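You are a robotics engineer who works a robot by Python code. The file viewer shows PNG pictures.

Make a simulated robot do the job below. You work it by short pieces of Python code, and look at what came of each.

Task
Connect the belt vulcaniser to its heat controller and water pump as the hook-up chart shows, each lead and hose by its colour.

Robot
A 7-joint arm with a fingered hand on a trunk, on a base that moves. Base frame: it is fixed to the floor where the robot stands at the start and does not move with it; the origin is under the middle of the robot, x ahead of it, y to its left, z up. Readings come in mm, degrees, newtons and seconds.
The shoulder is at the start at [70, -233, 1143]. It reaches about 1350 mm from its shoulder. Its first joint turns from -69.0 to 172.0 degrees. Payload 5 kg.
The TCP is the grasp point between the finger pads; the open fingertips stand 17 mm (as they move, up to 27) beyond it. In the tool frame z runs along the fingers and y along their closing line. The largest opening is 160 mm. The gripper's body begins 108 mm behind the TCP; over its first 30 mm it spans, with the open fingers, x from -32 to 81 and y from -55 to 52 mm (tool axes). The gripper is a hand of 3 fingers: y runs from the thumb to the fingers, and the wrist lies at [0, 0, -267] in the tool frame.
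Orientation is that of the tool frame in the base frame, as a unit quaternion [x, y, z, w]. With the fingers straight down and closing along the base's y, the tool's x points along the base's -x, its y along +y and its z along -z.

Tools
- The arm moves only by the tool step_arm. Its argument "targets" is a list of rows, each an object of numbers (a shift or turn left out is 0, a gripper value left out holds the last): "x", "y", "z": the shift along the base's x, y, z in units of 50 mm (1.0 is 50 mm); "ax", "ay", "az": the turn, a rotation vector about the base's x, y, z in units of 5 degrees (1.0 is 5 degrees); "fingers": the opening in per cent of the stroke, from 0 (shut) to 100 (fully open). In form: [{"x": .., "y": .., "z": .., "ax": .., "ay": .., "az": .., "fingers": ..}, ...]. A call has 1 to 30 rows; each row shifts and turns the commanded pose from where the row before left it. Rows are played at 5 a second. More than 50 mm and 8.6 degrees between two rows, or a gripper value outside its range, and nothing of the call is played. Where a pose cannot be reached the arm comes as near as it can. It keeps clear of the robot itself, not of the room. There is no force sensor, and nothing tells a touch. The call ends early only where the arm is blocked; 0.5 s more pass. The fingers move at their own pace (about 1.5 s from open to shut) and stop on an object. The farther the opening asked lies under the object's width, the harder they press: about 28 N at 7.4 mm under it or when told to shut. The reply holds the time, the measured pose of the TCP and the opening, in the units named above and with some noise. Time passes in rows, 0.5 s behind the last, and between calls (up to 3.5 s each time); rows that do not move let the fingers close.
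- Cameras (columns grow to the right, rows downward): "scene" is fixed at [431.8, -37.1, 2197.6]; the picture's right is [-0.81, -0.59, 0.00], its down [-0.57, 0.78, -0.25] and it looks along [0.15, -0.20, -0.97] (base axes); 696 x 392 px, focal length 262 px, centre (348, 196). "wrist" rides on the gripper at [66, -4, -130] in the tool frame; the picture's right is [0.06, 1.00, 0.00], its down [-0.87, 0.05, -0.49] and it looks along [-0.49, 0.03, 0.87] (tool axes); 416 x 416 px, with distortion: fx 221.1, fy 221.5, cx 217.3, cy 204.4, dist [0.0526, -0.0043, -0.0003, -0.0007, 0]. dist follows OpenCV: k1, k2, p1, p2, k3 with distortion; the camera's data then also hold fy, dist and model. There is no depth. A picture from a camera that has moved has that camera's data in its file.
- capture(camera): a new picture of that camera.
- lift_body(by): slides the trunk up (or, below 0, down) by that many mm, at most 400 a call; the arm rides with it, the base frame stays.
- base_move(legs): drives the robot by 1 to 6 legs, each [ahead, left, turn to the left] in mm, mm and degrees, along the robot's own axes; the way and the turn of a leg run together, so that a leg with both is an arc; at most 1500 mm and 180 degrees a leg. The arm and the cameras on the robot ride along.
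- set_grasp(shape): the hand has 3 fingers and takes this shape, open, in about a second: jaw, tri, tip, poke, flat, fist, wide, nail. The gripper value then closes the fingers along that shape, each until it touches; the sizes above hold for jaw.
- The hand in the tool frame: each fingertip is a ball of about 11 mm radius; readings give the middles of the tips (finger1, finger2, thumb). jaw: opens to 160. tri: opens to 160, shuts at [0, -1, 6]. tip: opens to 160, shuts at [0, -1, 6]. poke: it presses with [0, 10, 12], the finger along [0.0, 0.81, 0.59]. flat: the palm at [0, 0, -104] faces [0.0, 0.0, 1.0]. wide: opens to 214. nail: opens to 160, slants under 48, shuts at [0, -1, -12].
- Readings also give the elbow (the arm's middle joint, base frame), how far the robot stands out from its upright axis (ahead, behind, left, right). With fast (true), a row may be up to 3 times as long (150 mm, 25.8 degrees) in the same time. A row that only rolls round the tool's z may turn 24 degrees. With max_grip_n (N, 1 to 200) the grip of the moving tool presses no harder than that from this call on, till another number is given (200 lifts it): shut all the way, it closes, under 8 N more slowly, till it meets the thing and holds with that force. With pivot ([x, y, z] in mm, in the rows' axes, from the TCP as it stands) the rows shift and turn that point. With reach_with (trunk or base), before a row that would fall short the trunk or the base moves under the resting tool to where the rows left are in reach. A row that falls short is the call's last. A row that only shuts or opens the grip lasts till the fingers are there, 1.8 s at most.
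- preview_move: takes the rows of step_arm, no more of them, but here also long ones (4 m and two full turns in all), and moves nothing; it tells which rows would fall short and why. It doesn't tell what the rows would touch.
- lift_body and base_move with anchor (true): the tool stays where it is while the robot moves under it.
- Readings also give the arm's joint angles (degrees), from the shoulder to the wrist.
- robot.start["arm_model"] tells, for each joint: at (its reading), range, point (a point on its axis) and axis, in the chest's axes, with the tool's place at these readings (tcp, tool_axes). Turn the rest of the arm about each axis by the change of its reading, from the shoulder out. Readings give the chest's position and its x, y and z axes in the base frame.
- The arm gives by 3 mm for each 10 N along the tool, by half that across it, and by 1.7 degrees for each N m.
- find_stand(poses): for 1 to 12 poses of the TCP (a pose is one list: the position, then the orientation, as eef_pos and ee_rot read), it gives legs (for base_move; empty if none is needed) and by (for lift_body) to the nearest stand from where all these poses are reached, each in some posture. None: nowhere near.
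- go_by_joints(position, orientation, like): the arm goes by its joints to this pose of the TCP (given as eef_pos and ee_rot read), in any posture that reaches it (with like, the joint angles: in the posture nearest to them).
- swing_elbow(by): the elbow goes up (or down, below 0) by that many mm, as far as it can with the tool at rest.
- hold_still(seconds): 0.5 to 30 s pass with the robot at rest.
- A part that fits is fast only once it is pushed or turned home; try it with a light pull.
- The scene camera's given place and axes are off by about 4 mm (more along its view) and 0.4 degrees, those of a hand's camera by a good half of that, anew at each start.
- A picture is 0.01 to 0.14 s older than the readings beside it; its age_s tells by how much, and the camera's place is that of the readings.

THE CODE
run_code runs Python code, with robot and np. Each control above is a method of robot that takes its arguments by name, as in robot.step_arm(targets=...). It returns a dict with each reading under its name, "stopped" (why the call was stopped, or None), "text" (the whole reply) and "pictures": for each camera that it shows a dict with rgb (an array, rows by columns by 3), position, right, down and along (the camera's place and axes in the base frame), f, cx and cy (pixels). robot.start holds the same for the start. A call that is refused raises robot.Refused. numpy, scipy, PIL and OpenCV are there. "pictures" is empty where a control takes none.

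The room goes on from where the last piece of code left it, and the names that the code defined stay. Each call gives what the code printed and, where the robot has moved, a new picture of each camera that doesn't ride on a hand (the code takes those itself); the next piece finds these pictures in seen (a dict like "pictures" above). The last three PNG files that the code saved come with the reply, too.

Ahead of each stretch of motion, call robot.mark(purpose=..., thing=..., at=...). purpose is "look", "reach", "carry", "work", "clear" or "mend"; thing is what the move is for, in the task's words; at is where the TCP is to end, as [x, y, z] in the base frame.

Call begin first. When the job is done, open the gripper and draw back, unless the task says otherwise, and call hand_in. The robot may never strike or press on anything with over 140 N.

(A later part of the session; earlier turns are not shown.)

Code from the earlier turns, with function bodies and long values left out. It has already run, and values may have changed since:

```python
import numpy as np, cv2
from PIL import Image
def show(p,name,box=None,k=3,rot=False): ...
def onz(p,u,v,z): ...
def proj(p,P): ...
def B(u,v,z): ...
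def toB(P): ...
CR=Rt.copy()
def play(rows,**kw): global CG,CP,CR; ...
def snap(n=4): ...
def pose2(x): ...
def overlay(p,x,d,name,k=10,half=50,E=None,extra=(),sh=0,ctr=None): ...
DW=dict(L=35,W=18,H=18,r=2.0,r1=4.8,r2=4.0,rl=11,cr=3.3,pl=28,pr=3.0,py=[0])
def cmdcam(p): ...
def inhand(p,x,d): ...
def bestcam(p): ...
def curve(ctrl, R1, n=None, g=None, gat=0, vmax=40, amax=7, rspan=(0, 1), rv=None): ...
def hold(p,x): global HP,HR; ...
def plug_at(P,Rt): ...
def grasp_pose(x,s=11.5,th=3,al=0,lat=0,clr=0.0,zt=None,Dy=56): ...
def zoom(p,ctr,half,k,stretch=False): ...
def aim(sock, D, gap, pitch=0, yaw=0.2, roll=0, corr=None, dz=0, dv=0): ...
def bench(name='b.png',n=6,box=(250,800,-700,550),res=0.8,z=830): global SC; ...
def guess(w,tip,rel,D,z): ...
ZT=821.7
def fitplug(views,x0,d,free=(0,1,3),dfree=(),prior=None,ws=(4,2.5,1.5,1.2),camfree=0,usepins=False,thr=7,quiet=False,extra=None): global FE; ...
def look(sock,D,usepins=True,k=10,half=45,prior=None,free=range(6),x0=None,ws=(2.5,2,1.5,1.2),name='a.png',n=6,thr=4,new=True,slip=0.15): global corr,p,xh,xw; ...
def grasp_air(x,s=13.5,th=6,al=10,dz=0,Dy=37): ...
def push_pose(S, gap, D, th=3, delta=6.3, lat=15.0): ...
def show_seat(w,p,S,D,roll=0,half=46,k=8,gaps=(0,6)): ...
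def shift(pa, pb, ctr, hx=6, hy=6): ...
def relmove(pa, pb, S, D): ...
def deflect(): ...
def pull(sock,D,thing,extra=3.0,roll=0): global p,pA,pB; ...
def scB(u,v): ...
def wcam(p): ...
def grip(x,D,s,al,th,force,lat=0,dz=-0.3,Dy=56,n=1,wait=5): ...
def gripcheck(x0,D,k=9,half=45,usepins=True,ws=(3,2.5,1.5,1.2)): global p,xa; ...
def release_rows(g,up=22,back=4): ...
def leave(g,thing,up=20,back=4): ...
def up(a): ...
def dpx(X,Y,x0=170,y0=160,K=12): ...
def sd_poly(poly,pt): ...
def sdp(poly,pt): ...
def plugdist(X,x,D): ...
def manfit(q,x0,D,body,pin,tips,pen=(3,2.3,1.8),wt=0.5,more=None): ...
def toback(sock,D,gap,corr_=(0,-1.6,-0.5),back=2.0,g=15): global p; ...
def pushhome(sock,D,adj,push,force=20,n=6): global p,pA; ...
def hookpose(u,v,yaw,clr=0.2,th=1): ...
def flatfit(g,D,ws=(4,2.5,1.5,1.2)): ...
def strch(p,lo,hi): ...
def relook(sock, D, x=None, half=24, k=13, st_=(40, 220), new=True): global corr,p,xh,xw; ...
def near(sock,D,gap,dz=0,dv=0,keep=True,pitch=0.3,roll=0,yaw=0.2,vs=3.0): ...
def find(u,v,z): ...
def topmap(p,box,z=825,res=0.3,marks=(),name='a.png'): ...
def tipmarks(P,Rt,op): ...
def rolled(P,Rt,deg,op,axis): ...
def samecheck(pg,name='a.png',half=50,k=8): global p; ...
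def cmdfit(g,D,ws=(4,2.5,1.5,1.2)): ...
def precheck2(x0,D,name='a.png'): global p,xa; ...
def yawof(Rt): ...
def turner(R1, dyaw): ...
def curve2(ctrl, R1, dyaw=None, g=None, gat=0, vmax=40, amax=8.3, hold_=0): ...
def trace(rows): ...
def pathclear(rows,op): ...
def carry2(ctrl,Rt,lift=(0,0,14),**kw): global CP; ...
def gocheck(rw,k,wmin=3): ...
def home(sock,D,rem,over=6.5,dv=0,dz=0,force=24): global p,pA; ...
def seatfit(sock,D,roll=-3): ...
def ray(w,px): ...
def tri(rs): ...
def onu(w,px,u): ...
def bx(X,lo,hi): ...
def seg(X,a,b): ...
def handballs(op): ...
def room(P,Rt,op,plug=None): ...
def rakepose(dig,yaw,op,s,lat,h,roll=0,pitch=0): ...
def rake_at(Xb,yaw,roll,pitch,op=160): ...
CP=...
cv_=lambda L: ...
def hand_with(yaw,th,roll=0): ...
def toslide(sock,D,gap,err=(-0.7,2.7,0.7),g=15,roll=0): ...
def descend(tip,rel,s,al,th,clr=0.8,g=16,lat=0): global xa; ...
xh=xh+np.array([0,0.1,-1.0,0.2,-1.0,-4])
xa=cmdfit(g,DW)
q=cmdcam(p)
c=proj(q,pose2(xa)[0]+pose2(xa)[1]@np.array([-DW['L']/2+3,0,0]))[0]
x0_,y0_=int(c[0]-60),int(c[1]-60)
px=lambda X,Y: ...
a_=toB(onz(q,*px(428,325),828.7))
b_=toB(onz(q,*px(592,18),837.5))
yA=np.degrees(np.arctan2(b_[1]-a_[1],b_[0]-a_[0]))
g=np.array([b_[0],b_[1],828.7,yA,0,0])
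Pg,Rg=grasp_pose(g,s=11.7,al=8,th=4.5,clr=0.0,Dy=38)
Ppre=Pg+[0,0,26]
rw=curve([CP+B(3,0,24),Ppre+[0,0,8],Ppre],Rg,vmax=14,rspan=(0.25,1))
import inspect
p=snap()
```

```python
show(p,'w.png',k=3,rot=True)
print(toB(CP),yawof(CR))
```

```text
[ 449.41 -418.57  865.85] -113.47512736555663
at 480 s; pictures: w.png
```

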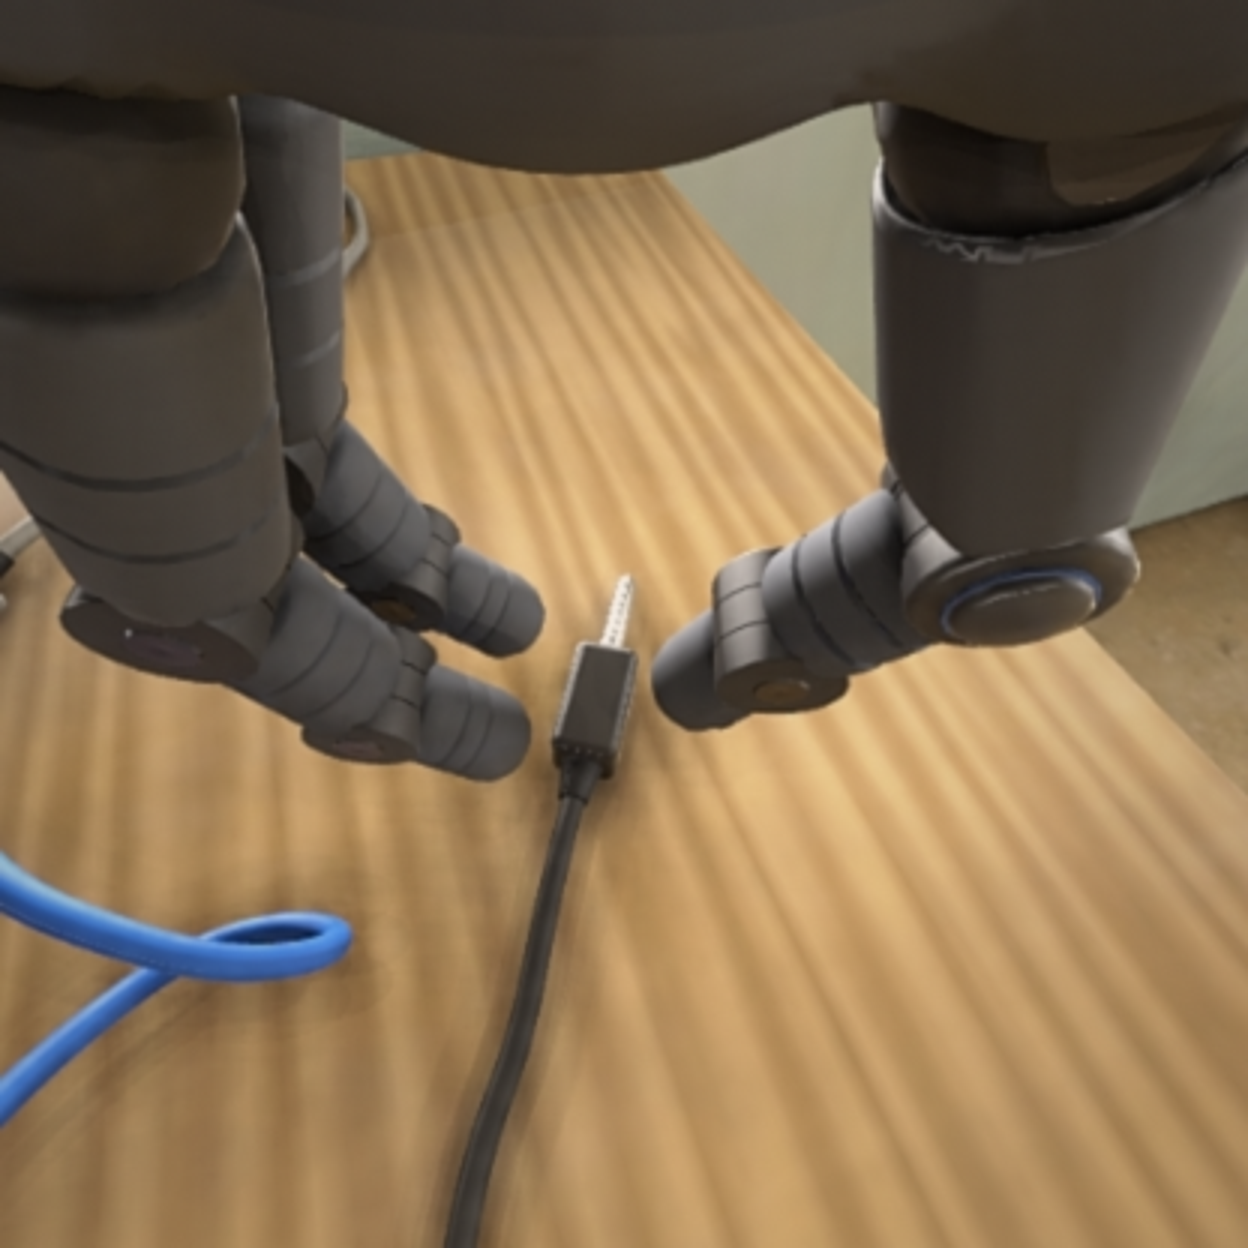

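```python
bench('b.png',6,(250,800,-750,150),0.6)
```

```text
at 480 s; pictures: b.png
```

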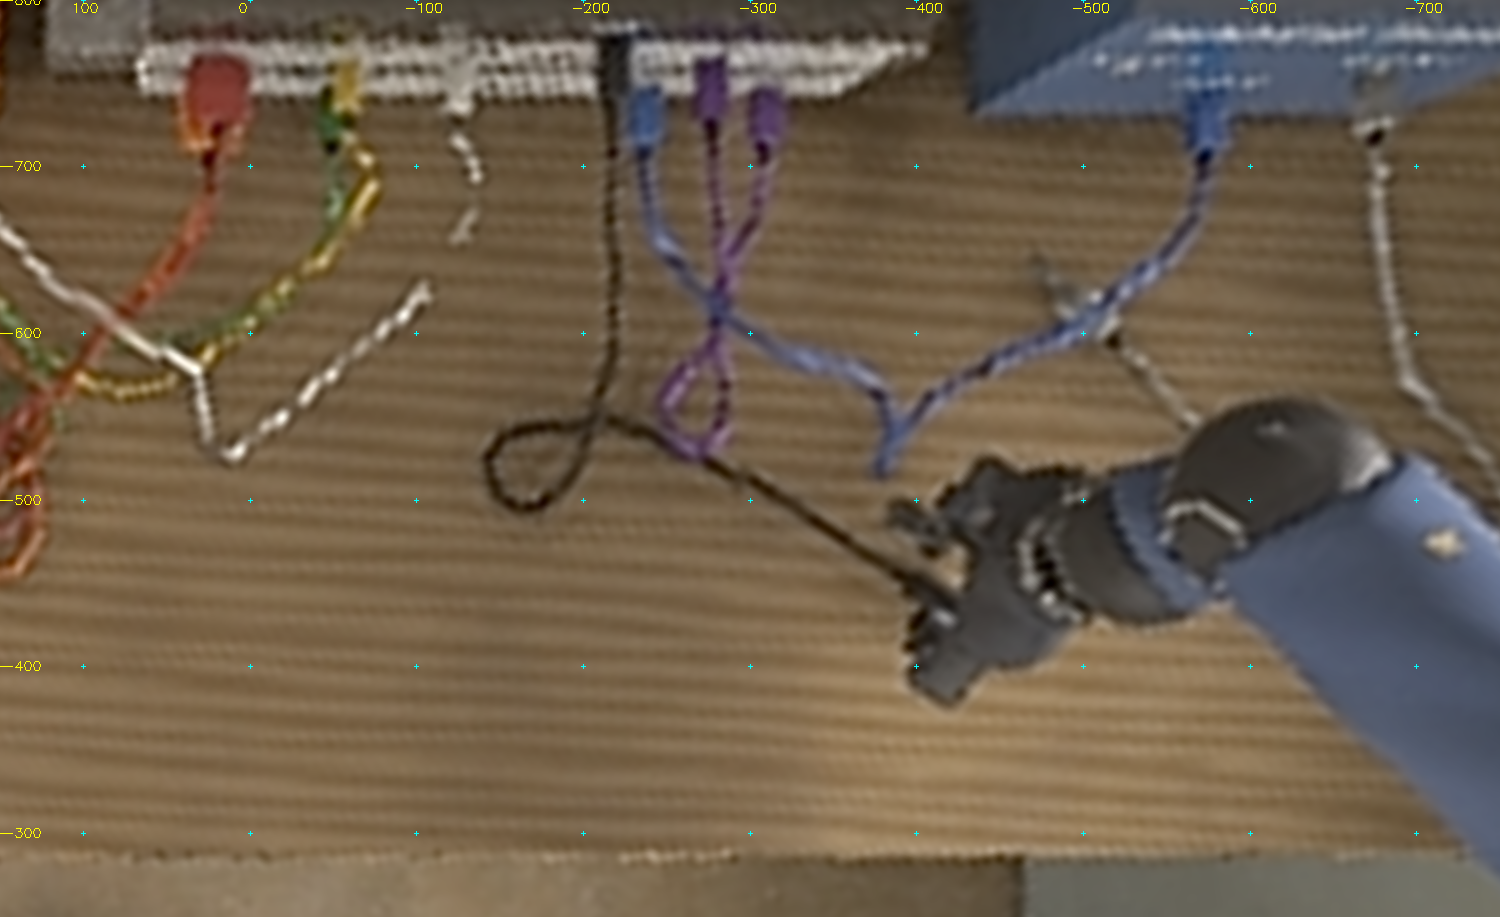

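```python
robot.mark(purpose='reach',thing='black hose plug (free end)',at=(CP+np.array([0,0,-27])).tolist())
descend((627,574),(573,797),11.7,8,4.5)
```

```text
len 73.5
fit [ 437.26 -438.78  828.96 -121.68    0.      0.  ] {} rms 0.17 n 156 sd [0.12 0.18 0.24]
   tips in plug frame [[-41.1, 20.5, 28.8], [-11.7, 25.4, 31.8], [-19.9, -25.6, 31.5]]
[ 436.36 -441.04  829.7  -122.23    0.      0.  ] [ 437.26 -438.78  828.96 -121.68    0.      0.  ]
t 480.4 stopped None B [ 450.34 -412.25  842.5 ] w 25.8 q [63.0, 79.9, -100.6, 101.9, -58.3, -13.8, 144.0] elbB [ 180. -586. 1457.]
   err B [1.09 5.08 1.85] rot [ 0.25  0.24 -0.1 ] chest [-84.3, 179.8, 1523.1]
   cam in tool(meas) [  64.79   -4.41 -129.  ]  (cmd) [  69.43   -4.68 -131.39]
fit [ 437.21 -438.99  829.1  -119.54    0.      0.  ] {} rms 0.26 n 115 sd [0.11 0.15 0.25]
   tips in plug frame [[-41.5, 21.2, 3.5], [-11.9, 25.0, 6.5], [-22.1, -25.6, 6.1]]
[ 437.21 -438.99  829.1  -119.54    0.      0.  ]
at 480 s; pictures: scene, b.png, a.png
```

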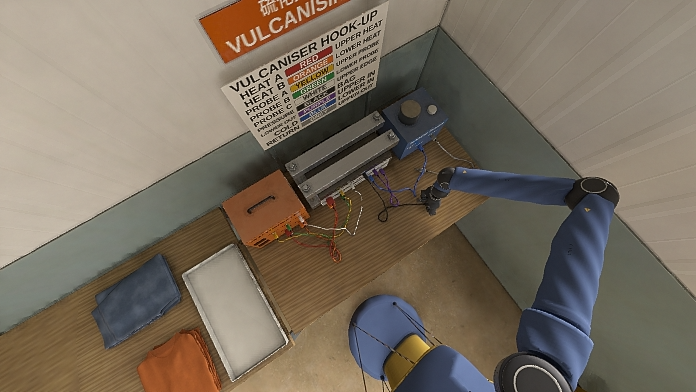

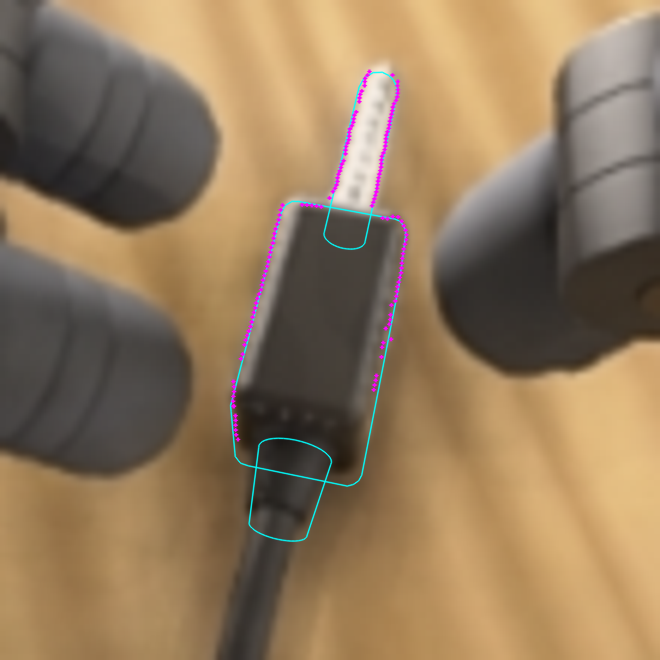

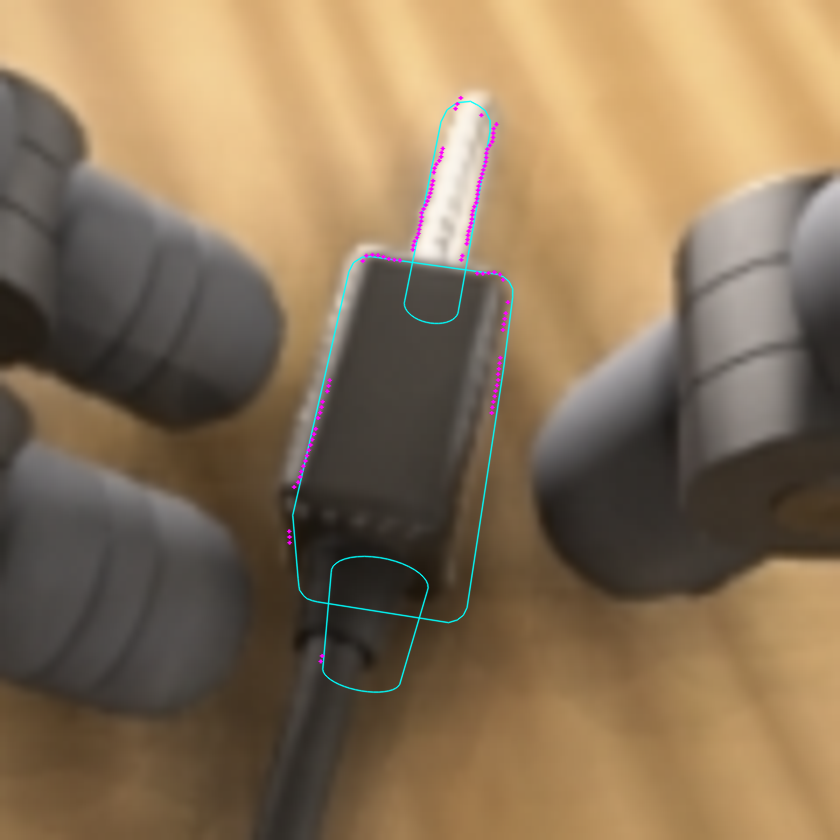

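```python
q=cmdcam(p)
def adj(x,f=0,l=0,yaw=0,z=0):
    a=np.radians(x[3]);x=np.array(x,float).copy();x[0]+=f*np.cos(a)-l*np.sin(a);x[1]+=f*np.sin(a)+l*np.cos(a);x[3]+=yaw;x[2]+=z;return x
x1=adj(xa,1.7,0.4,-3.0)
t,Rm=pose2(x1);c=proj(q,t+Rm@[-12,0,0])[0]
qq=dict(q);qq['rgb']=(255*(p['f32']/255)**0.65).clip(0,255).astype(np.uint8);qq['f32']=255*(p['f32']/255)**0.65
Image.fromarray(np.hstack([overlay(qq,x1,DW,None,9,52,None,ctr=c),zoom(qq,c,52,9)])).save('a.png');print(x1);inhand(p,x1,DW)
```

```text
[ 436.72 -440.67  829.1  -122.54    0.      0.  ]
   tips in plug frame [[-44.2, 18.5, 3.5], [-14.8, 23.8, 6.5], [-22.4, -27.2, 6.1]]
at 480 s; pictures: a.png
```

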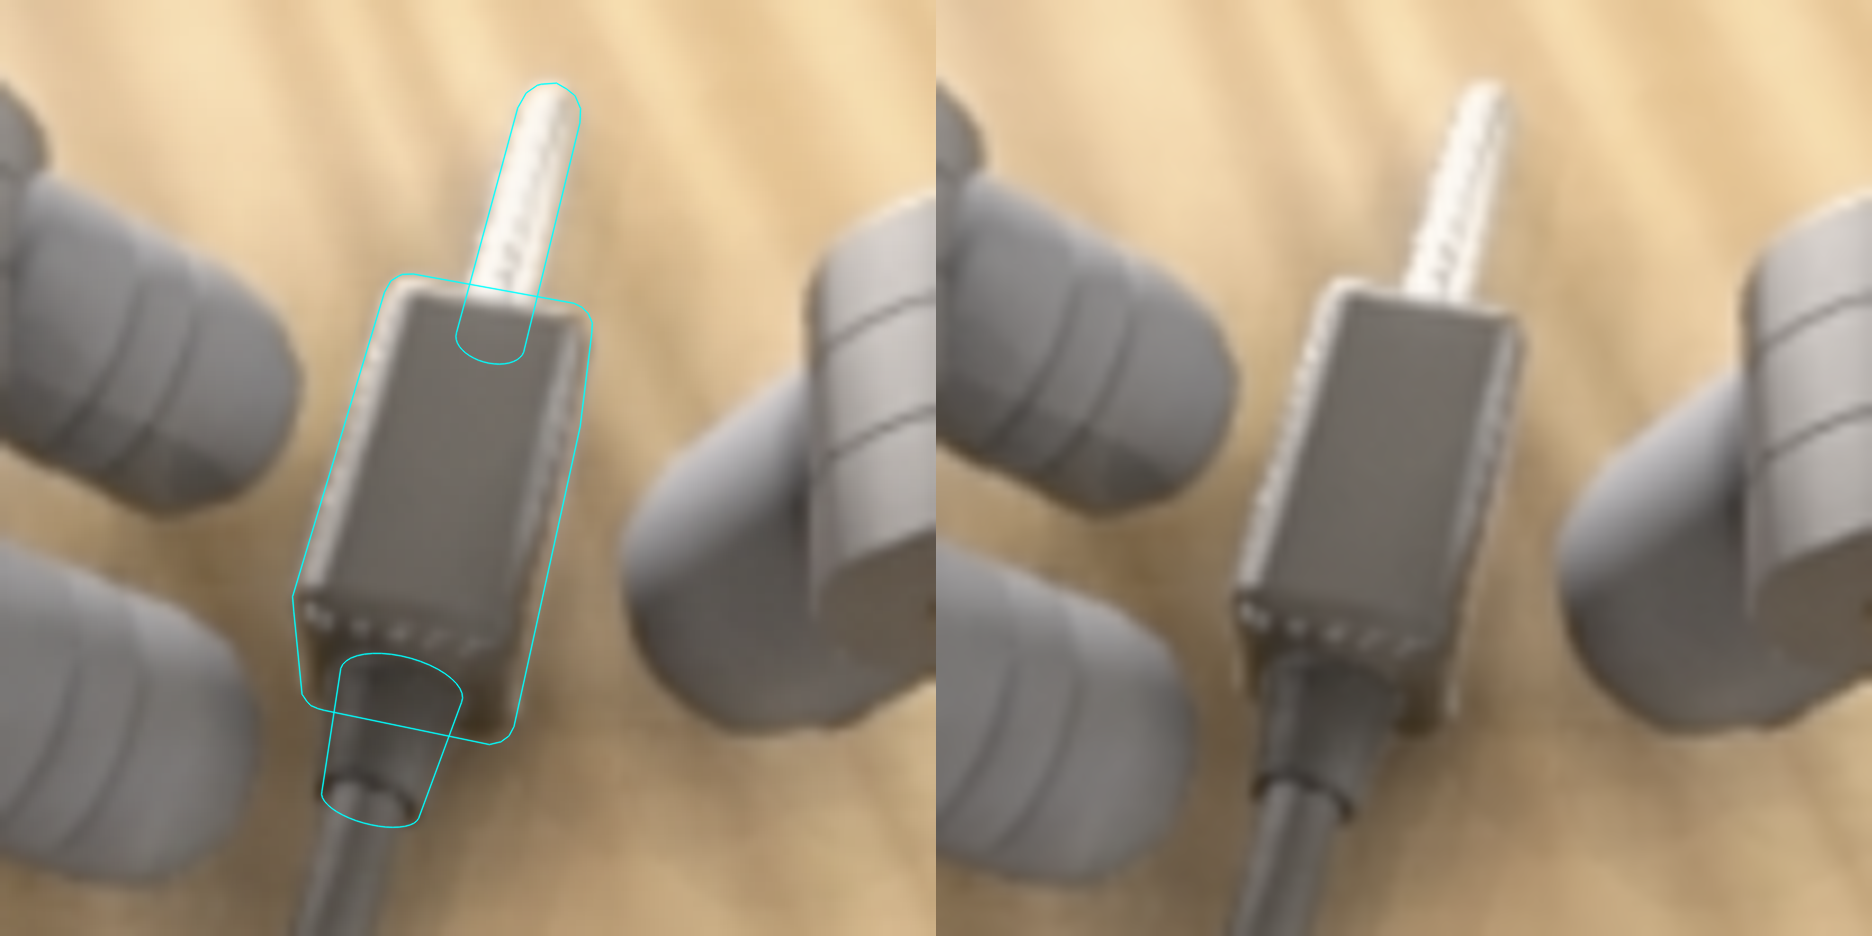

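```python
xa=adj(x1,-0.2)
grip(xa,DW,s=11.5,al=8,th=4.5,force=18,dz=-2.8,Dy=38)
p=snap(8);q=cmdcam(p)
def gam(p,g=0.65):
    qq=dict(p);qq['f32']=255*(p['f32']/255)**g;qq['rgb']=qq['f32'].clip(0,255).astype(np.uint8);return qq
def both(q,x,k=9,half=52,off=-12):
    t,Rm=pose2(x);c=proj(q,t+Rm@[off,0,0])[0];qq=gam(q)
    Image.fromarray(np.hstack([overlay(qq,x,DW,None,k,half,None,ctr=c),zoom(qq,c,half,k)])).save('a.png');print(x);inhand(p,x,DW);return c
both(q,xa)
```

```text
adjust [-0.21 -2.07 -2.8 ] 0.9
t 482.7 stopped None B [ 450.09 -416.09  839.5 ] w 12.0 q [62.7, 79.9, -100.5, 101.5, -57.9, -13.5, 144.4] elbB [ 181. -583. 1455.]
   err B [1.05 3.31 1.65] rot [0.31 0.29 0.04] chest [-84.7, 180.2, 1523.1]
[[15.2, 15.5, 6.6], [-14.8, 15.6, 5.5], [-0.2, -17.9, 3.4]]
   cam in tool(meas) [  65.36   -4.55 -129.49]  (cmd) [  68.3    -4.19 -131.61]
[ 436.83 -440.5   829.1  -122.54    0.      0.  ]
   tips in plug frame [[-41.0, 12.2, 0.8], [-11.5, 16.5, 4.2], [-21.4, -18.7, 5.6]]
at 483 s; pictures: scene, a.png
```

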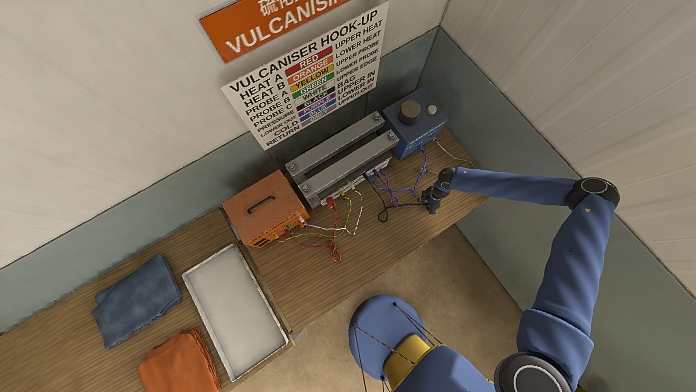

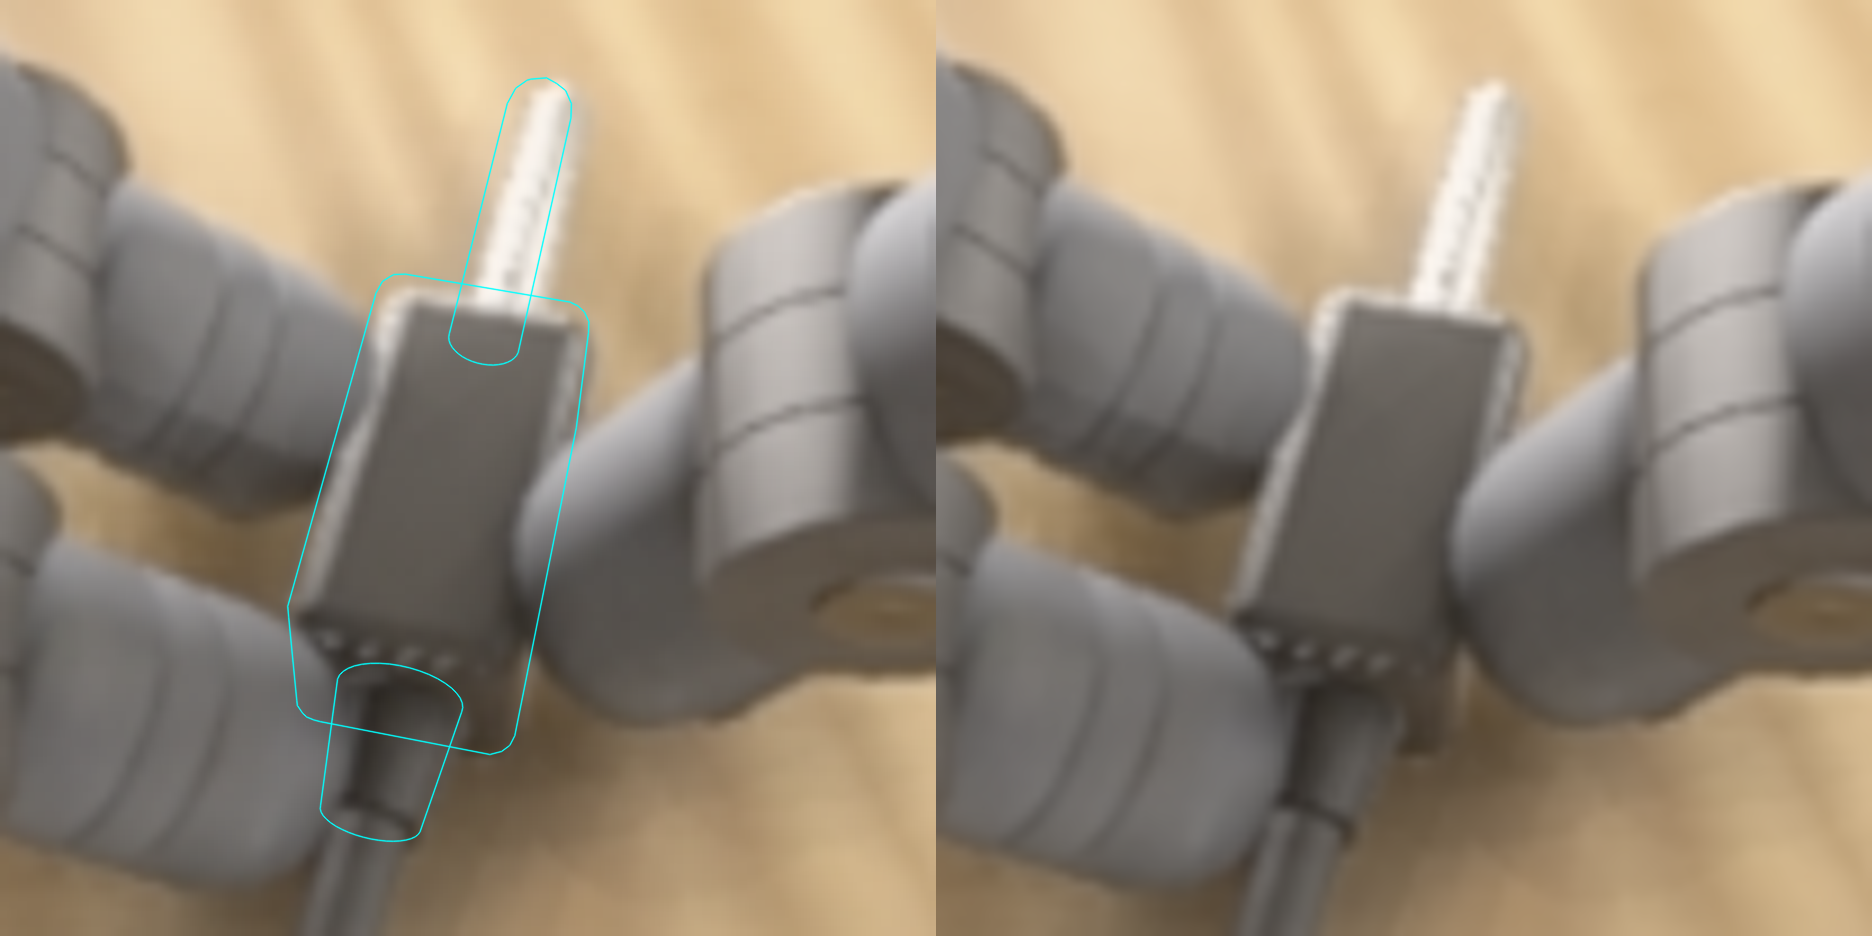

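```python
xa=adj(xa,-0.6,-0.85,-0.3);both(q,xa);hold(p,xa);pg=p
P1,R1=aim('PRESSURE',DW,9,pitch=0,roll=0,corr=np.array([0.8,3,1.5,0,0,0]),dz=0.4);print(toB(P1),yawof(R1))
rw=carry2([CP+B(0,0,85),B(490,-470,965),P1+B(-110,0,8),P1+B(-40,0,0),P1],R1,vmax=30,hold_=0);print(len(rw))
for a,b in trace(rw): print(toB(a).round(0),round(yawof(b)),room(a,b,12))
print(robot.preview_move(targets=rw)['text'][:600])
```

```text
[ 436.44 -439.54  829.1  -122.84    0.      0.  ]
   tips in plug frame [[-40.5, 12.8, 0.8], [-11.0, 17.2, 4.2], [-20.7, -18.0, 5.6]]
[ 675.45 -494.97  936.88] 8.524415860658126
20
[ 449. -419.  843.] -115 {'platen': 228.7, 'beam': 247.1, 'rod': 262.1, 'pump': 222.7, 'seated': 201.3, 'hoseA': 143.9, 'bench': 2.3}
[ 449. -419.  847.] -115 {'platen': 228.7, 'beam': 247.6, 'rod': 262.1, 'pump': 222.7, 'seated': 203.0, 'hoseA': 144.7, 'bench': 7.0}
[ 449. -419.  852.] -115 {'platen': 228.7, 'beam': 248.2, 'rod': 262.1, 'pump': 222.7, 'seated': 204.4, 'hoseA': 145.6, 'bench': 11.6}
[ 449. -420.  861.] -110 {'platen': 229.6, 'beam': 248.9, 'rod': 261.2, 'pump': 222.7, 'seated': 206.7, 'hoseA': 145.6, 'bench': 21.1}
[ 451. -421.  874.] -102 {'platen': 227.2, 'beam': 250.2, 'rod': 259.7, 'pump': 222.8, 'seated': 204.5, 'hoseA': 145.8, 'bench': 33.3}
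[ 454. -425.  888.] -94 {'platen': 224.5, 'beam': 251.3, 'rod': 257.6, 'pump': 220.7, 'seated': 203.8, 'hoseA': 148.4, 'bench': 47.5}
[ 460. -431.  903.] -86 {'platen': 220.7, 'beam': 244.5, 'rod': 254.0, 'pump': 212.9, 'seated': 204.1, 'hoseA': 153.0, 'bench': 62.4}
[ 470. -439.  917.] -77 {'platen': 215.0, 'beam': 232.1, 'rod': 245.7, 'pump': 202.5, 'seated': 204.2, 'hoseA': 158.4, 'bench': 76.4}
[ 484. -448.  928.] -69 {'platen': 206.7, 'beam': 217.5, 'rod': 233.2, 'pump': 189.3, 'seated': 201.7, 'hoseA': 163.6, 'bench': 87.9}
[ 501. -458.  936.] -61 {'platen': 193.9, 'beam': 201.8, 'rod': 218.9, 'pump': 173.9, 'seated': 188.7, 'hoseA': 167.8, 'bench': 96.2}
[ 520. -467.  941.] -53 {'platen': 180.3, 'beam': 185.4, 'rod': 203.5, 'pump': 157.3, 'seated': 172.3, 'hoseA': 170.1, 'bench': 101.2}
[ 541. -475.  944.] -45 {'platen': 166.5, 'beam': 169.0, 'rod': 187.7, 'pump': 140.5, 'seated': 154.1, 'hoseA': 170.3, 'bench': 103.6}
[ 562. -482.  944.] -37 {'platen': 153.2, 'beam': 153.2, 'rod': 172.2, 'pump': 124.0, 'seated': 136.7, 'hoseA': 169.2, 'bench': 104.0}
[ 583. -487.  943.] -29 {'platen': 140.7, 'beam': 138.5, 'rod': 157.6, 'pump': 108.7, 'seated': 121.1, 'hoseA': 167.3, 'bench': 103.2}
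[ 603. -490.  942.] -20 {'platen': 129.4, 'beam': 125.3, 'rod': 144.2, 'pump': 94.7, 'seated': 108.2, 'hoseA': 165.2, 'bench': 101.7}
[ 622. -493.  940.] -12 {'platen': 119.7, 'beam': 113.7, 'rod': 132.5, 'pump': 82.6, 'seated': 92.6, 'hoseA': 163.5, 'bench': 100.0}
[ 639. -494.  939.] -4 {'platen': 111.8, 'beam': 104.0, 'rod': 122.8, 'pump': 72.6, 'seated': 77.9, 'hoseA': 161.4, 'bench': 98.5}
[ 654. -495.  938.] 4 {'platen': 106.1, 'beam': 96.4, 'rod': 115.4, 'pump': 61.3, 'seated': 67.0, 'hoseA': 158.6, 'bench': 97.4}
[ 666. -495.  937.] 9 {'platen': 100.7, 'beam': 88.6, 'rod': 107.8, 'pump': 50.3, 'seated': 58.5, 'hoseA': 156.7, 'bench': 96.8}
[ 675. -495.  937.] 9 {'platen': 95.3, 'beam': 80.0, 'rod': 99.4, 'pump': 40.9, 'seated': 54.0, 'hoseA': 155.7, 'bench': 96.7}
every row is in reach
fingertips at the last pose, as now bent (base frame): [[448.0, -681.0, 931.0], [477.0, -688.0, 933.0], [455.0, -717.0, 935.0]]
at 483 s; pictures: scene, a.png
```

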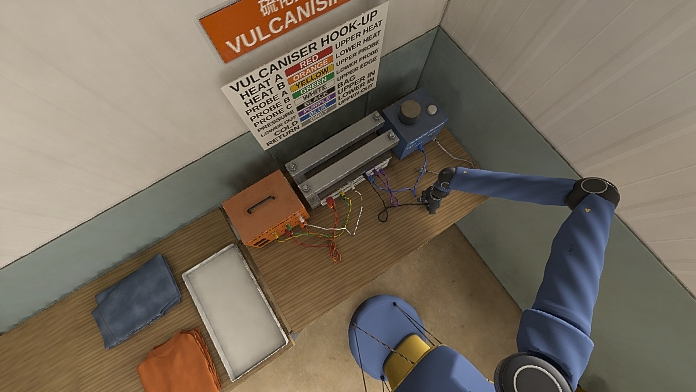

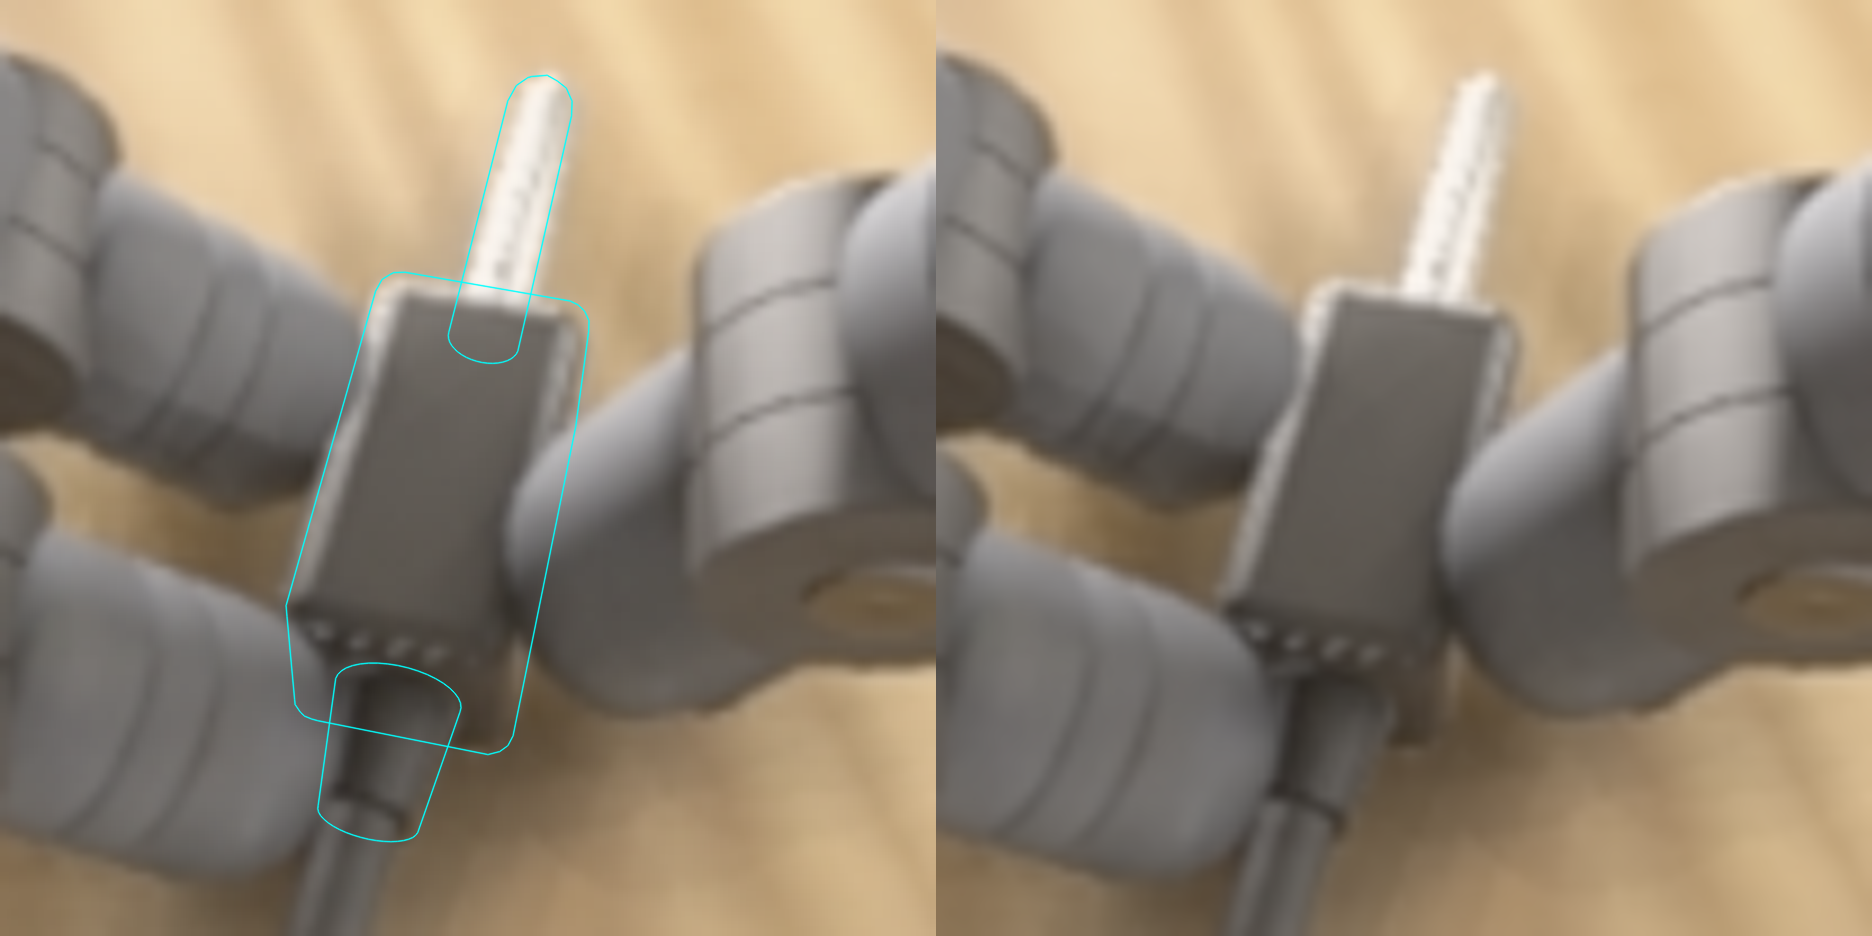

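```python
robot.mark(purpose='carry',thing='black hose plug to PRESSURE',at=P1.tolist())
if gocheck(rw,3): look('PRESSURE',DW,k=9,half=50)
show(p,'w.png',k=3,rot=True)
```

```text
t 483.6 stopped None B [ 451.42 -416.76  854.  ] w 12.0 q [63.4, 80.6, -99.7, 102.4, -59.4, -13.4, 144.7] elbB [ 177. -585. 1459.]
   err B [2.37 2.64 2.15] rot [0.31 0.29 0.04] chest [-84.8, 180.2, 1523.1]
[[15.2, 15.5, 6.6], [-14.8, 15.6, 5.5], [-0.2, -17.9, 3.4]]
t 487.5 stopped None B [ 675.99 -491.48  938.  ] w 12.0 q [77.1, 72.5, -100.8, 76.7, -62.1, -0.5, 7.0] elbB [ 255. -546. 1473.]
   err B [0.53 3.48 1.12] rot [-0.31  0.05  0.23] chest [-83.9, 180.1, 1524.8]
[[15.2, 15.5, 6.6], [-14.8, 15.6, 5.5], [-0.2, -17.9, 3.4]]
   cam in tool(meas) [  66.59   -4.4  -128.68]  (cmd) [  65.24   -0.71 -129.88]
fit [ 699.59 -494.62  927.13   -2.04    4.85   -0.77] {} rms 0.15 n 159 sd [0.16 0.11 0.26 0.27 0.78 1.28]
   tips in plug frame [[-41.0, 11.2, 5.5], [-11.5, 16.8, 6.5], [-19.8, -18.9, 8.0]]
   moved in hand [ 0.39 -0.06 -1.   -2.24  4.85 -0.77] tip [ 0.26 -1.22  1.54]
   holes seen [] [0. 0. 0. 0. 0. 0.]
   world plug [ 700.62 -491.62  927.63   -1.86    4.91   -1.1 ] tip-sock [-8.51 -1.14  0.97] face-sock [-38.38  -0.17  -1.6 ]
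at 488 s; pictures: scene, a.png, w.png
```

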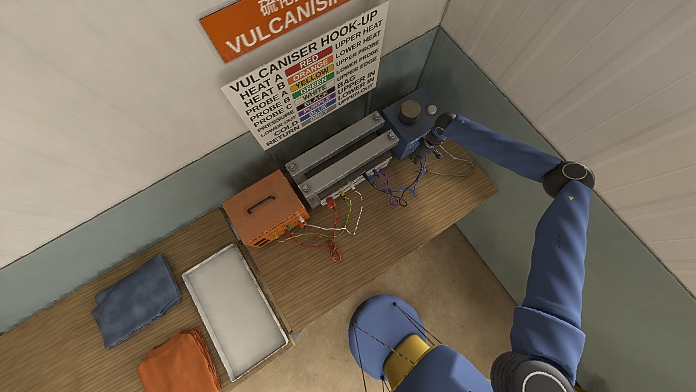

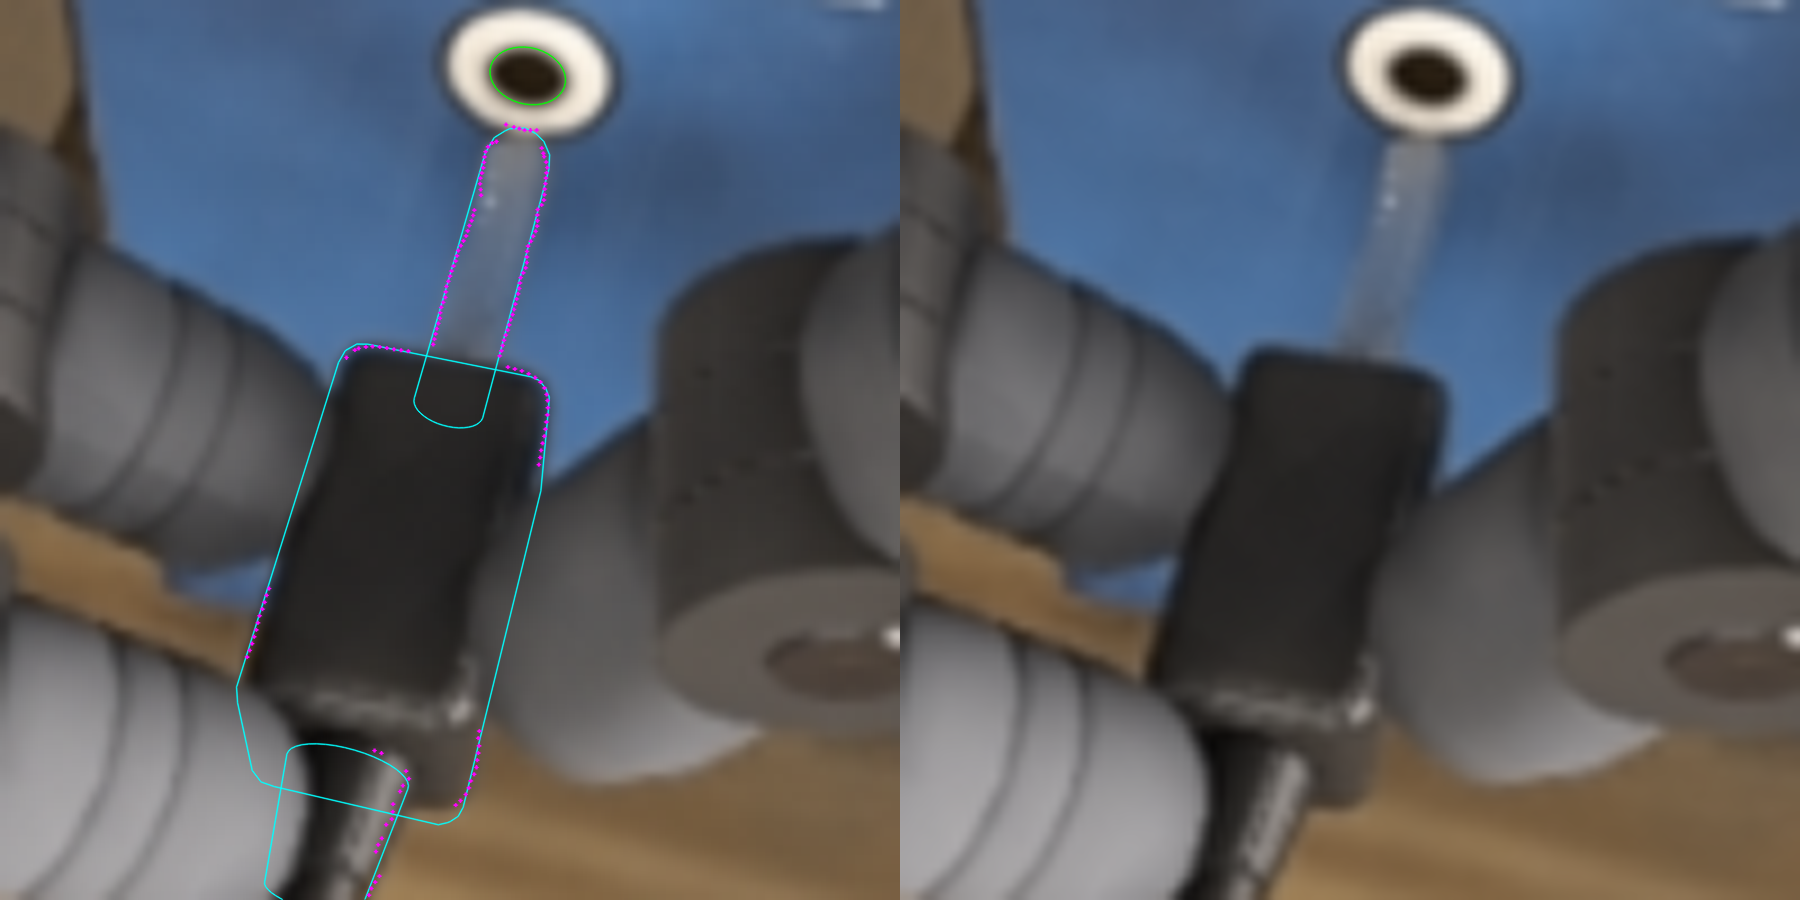

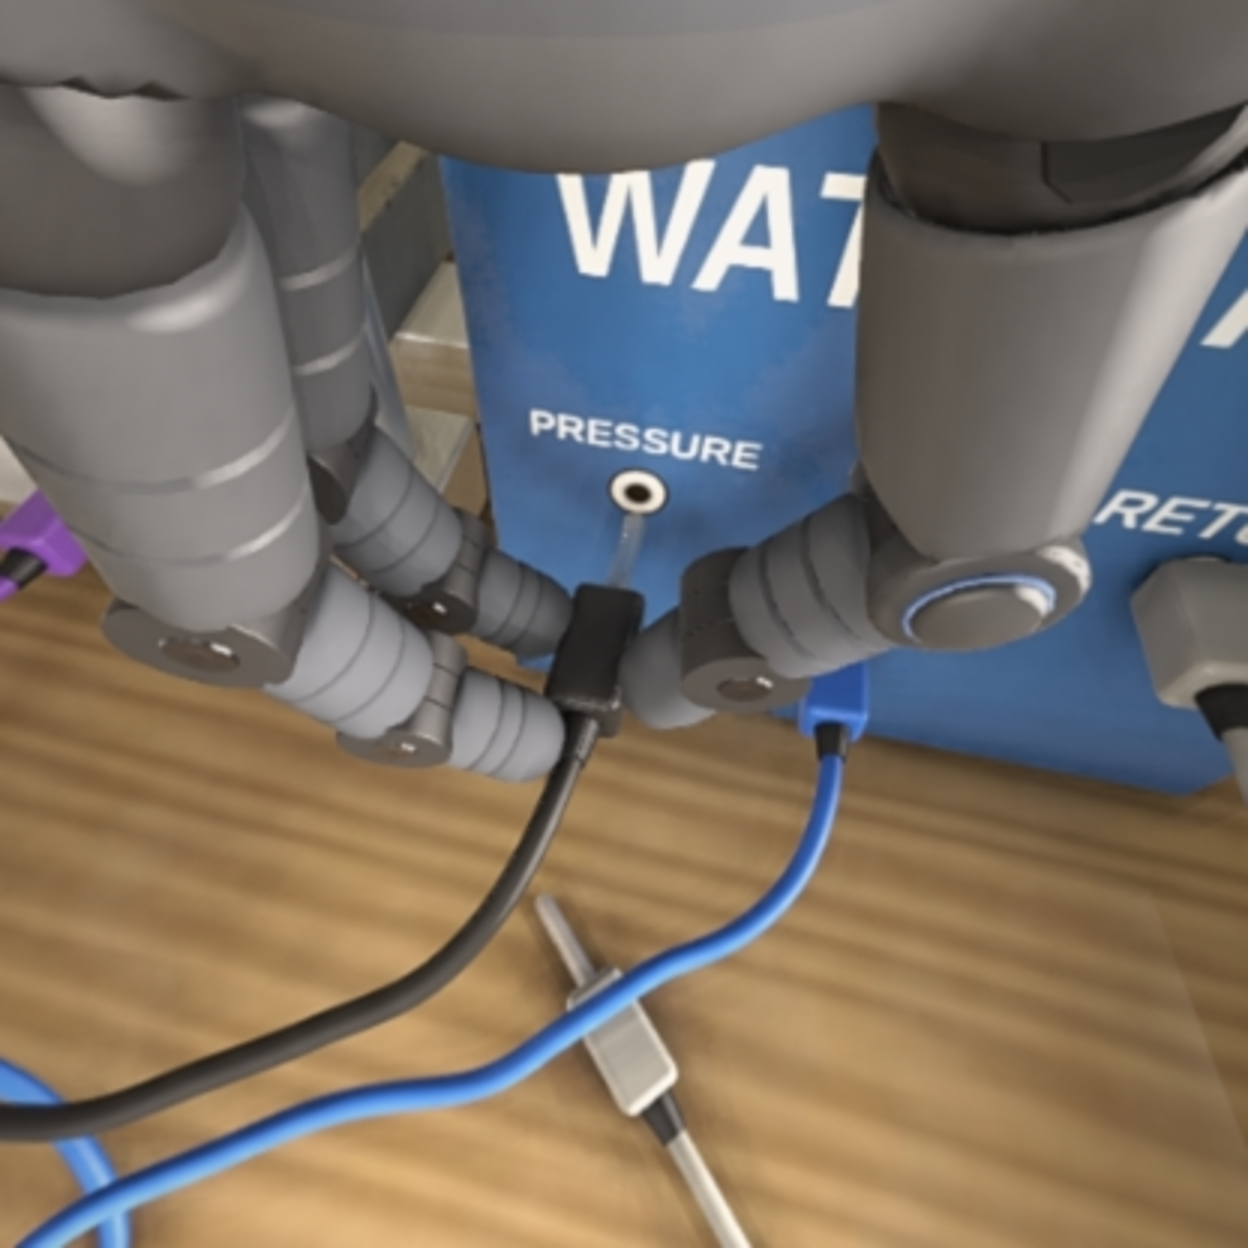

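```python
t,Rm=pose2(xh);c=proj(cmdcam(p),t+Rm@[-10,0,0])[0]
a=np.array(zoom(gam(pg,0.6),c,55,8));b=np.array(zoom(gam(p,0.6),c,55,8))
for im in (a,b):
    for y in range(0,880,80): im[y,::4]=(0,255,255)
    for x in range(0,880,80): im[::4,x]=(0,255,255)
Image.fromarray(np.hstack([a,b])).save('a.png')
```

```text
at 488 s; pictures: a.png
```

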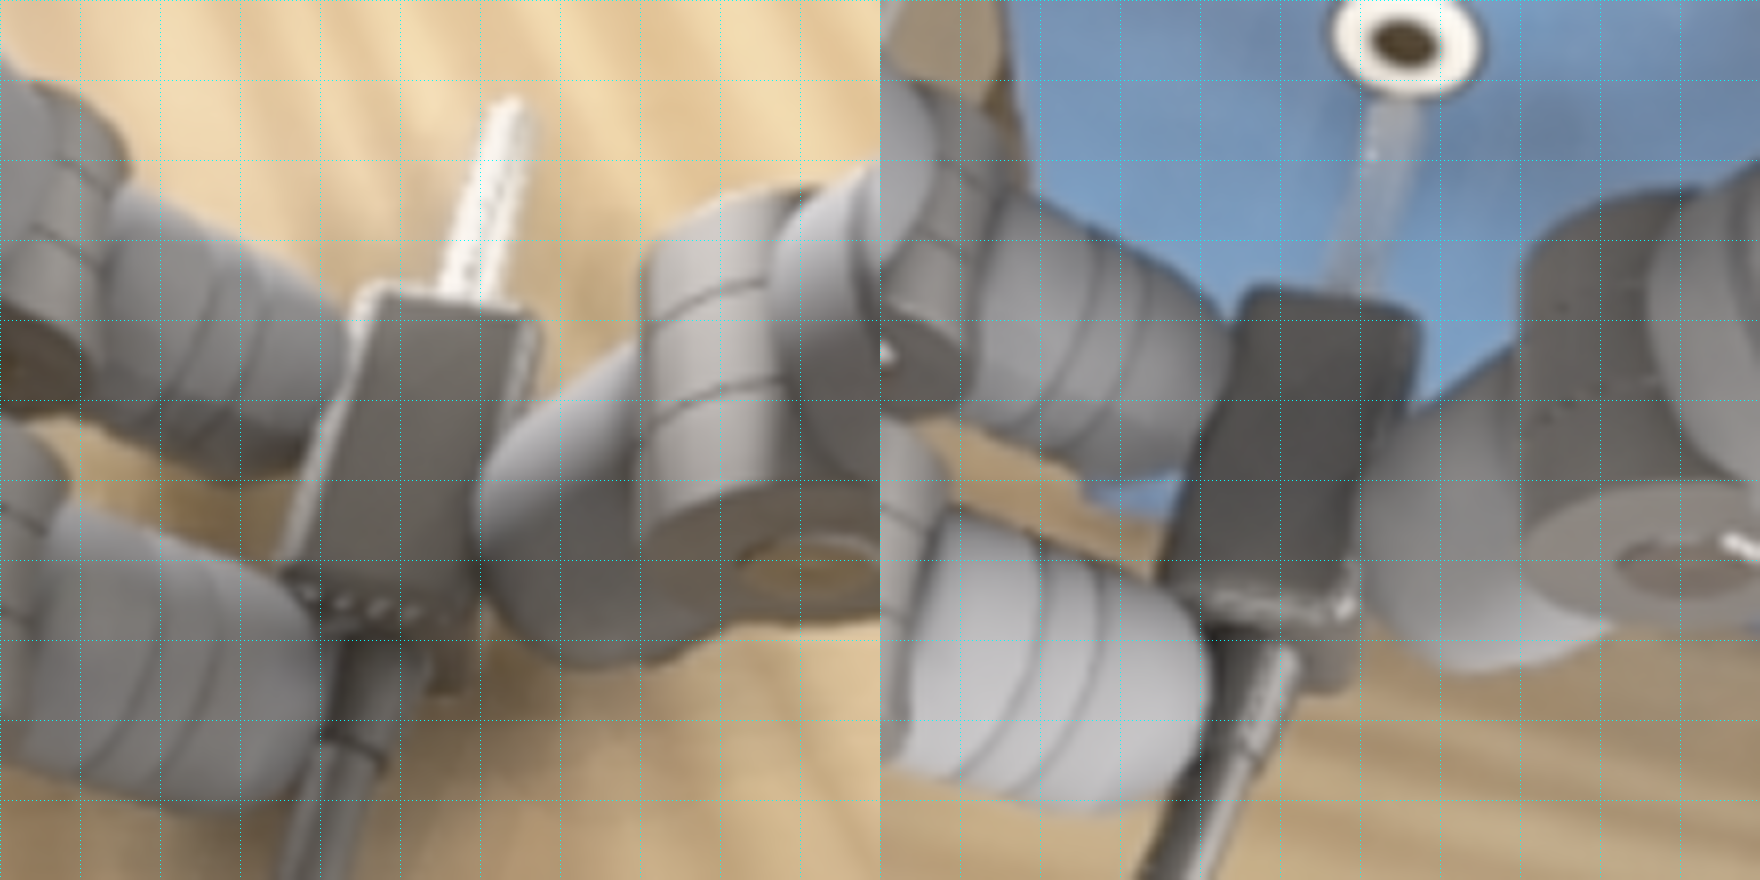

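```python
qg=cmdcam(pg);dzg=(bestcam(pg)[0]-qg['position'])[2];print(dzg,ZT+8.75-dzg,xa)
xg=xa.copy();d=B(*xa[:3])-qg['position'];k_=((ZT+8.75-dzg)-qg['position'][2])/d[2];xg[:3]=toB(qg['position']+d*k_);print(xg)
hold(pg,xg);xp=plug_at(p['cp'],p['cr']);print(xp)
q=cmdcam(p)
x3,d_=fitplug([q],xp,DW,free=(0,1,3),ws=(2,1.5,1.2),usepins=True,thr=4);print(x3-xp)
relook('PRESSURE',DW,x=x3,half=45,k=10,st_=(10,230),new=False)
```

```text
1.5708169583640483 828.879183041636 [ 436.44 -439.54  829.1  -122.84    0.      0.  ]
[ 436.37 -439.69  828.88 -122.84    0.      0.  ]
[ 699.37 -494.54  927.91    0.2    -0.      0.  ]
fit [ 698.29 -494.65  927.91   -1.32   -0.      0.  ] {} rms 0.17 n 140 sd [0.15 0.11 0.27]
[-1.08 -0.11  0.   -1.52  0.    0.  ]
plane [737.64  -2.74] chi 0.35
   holes ['PRESSURE'] corr [1.06 2.96 0.53] tip-sock [-9.65 -0.89 -0.73] [-1.17  0.06 -0.33]
at 488 s; pictures: a.png
```

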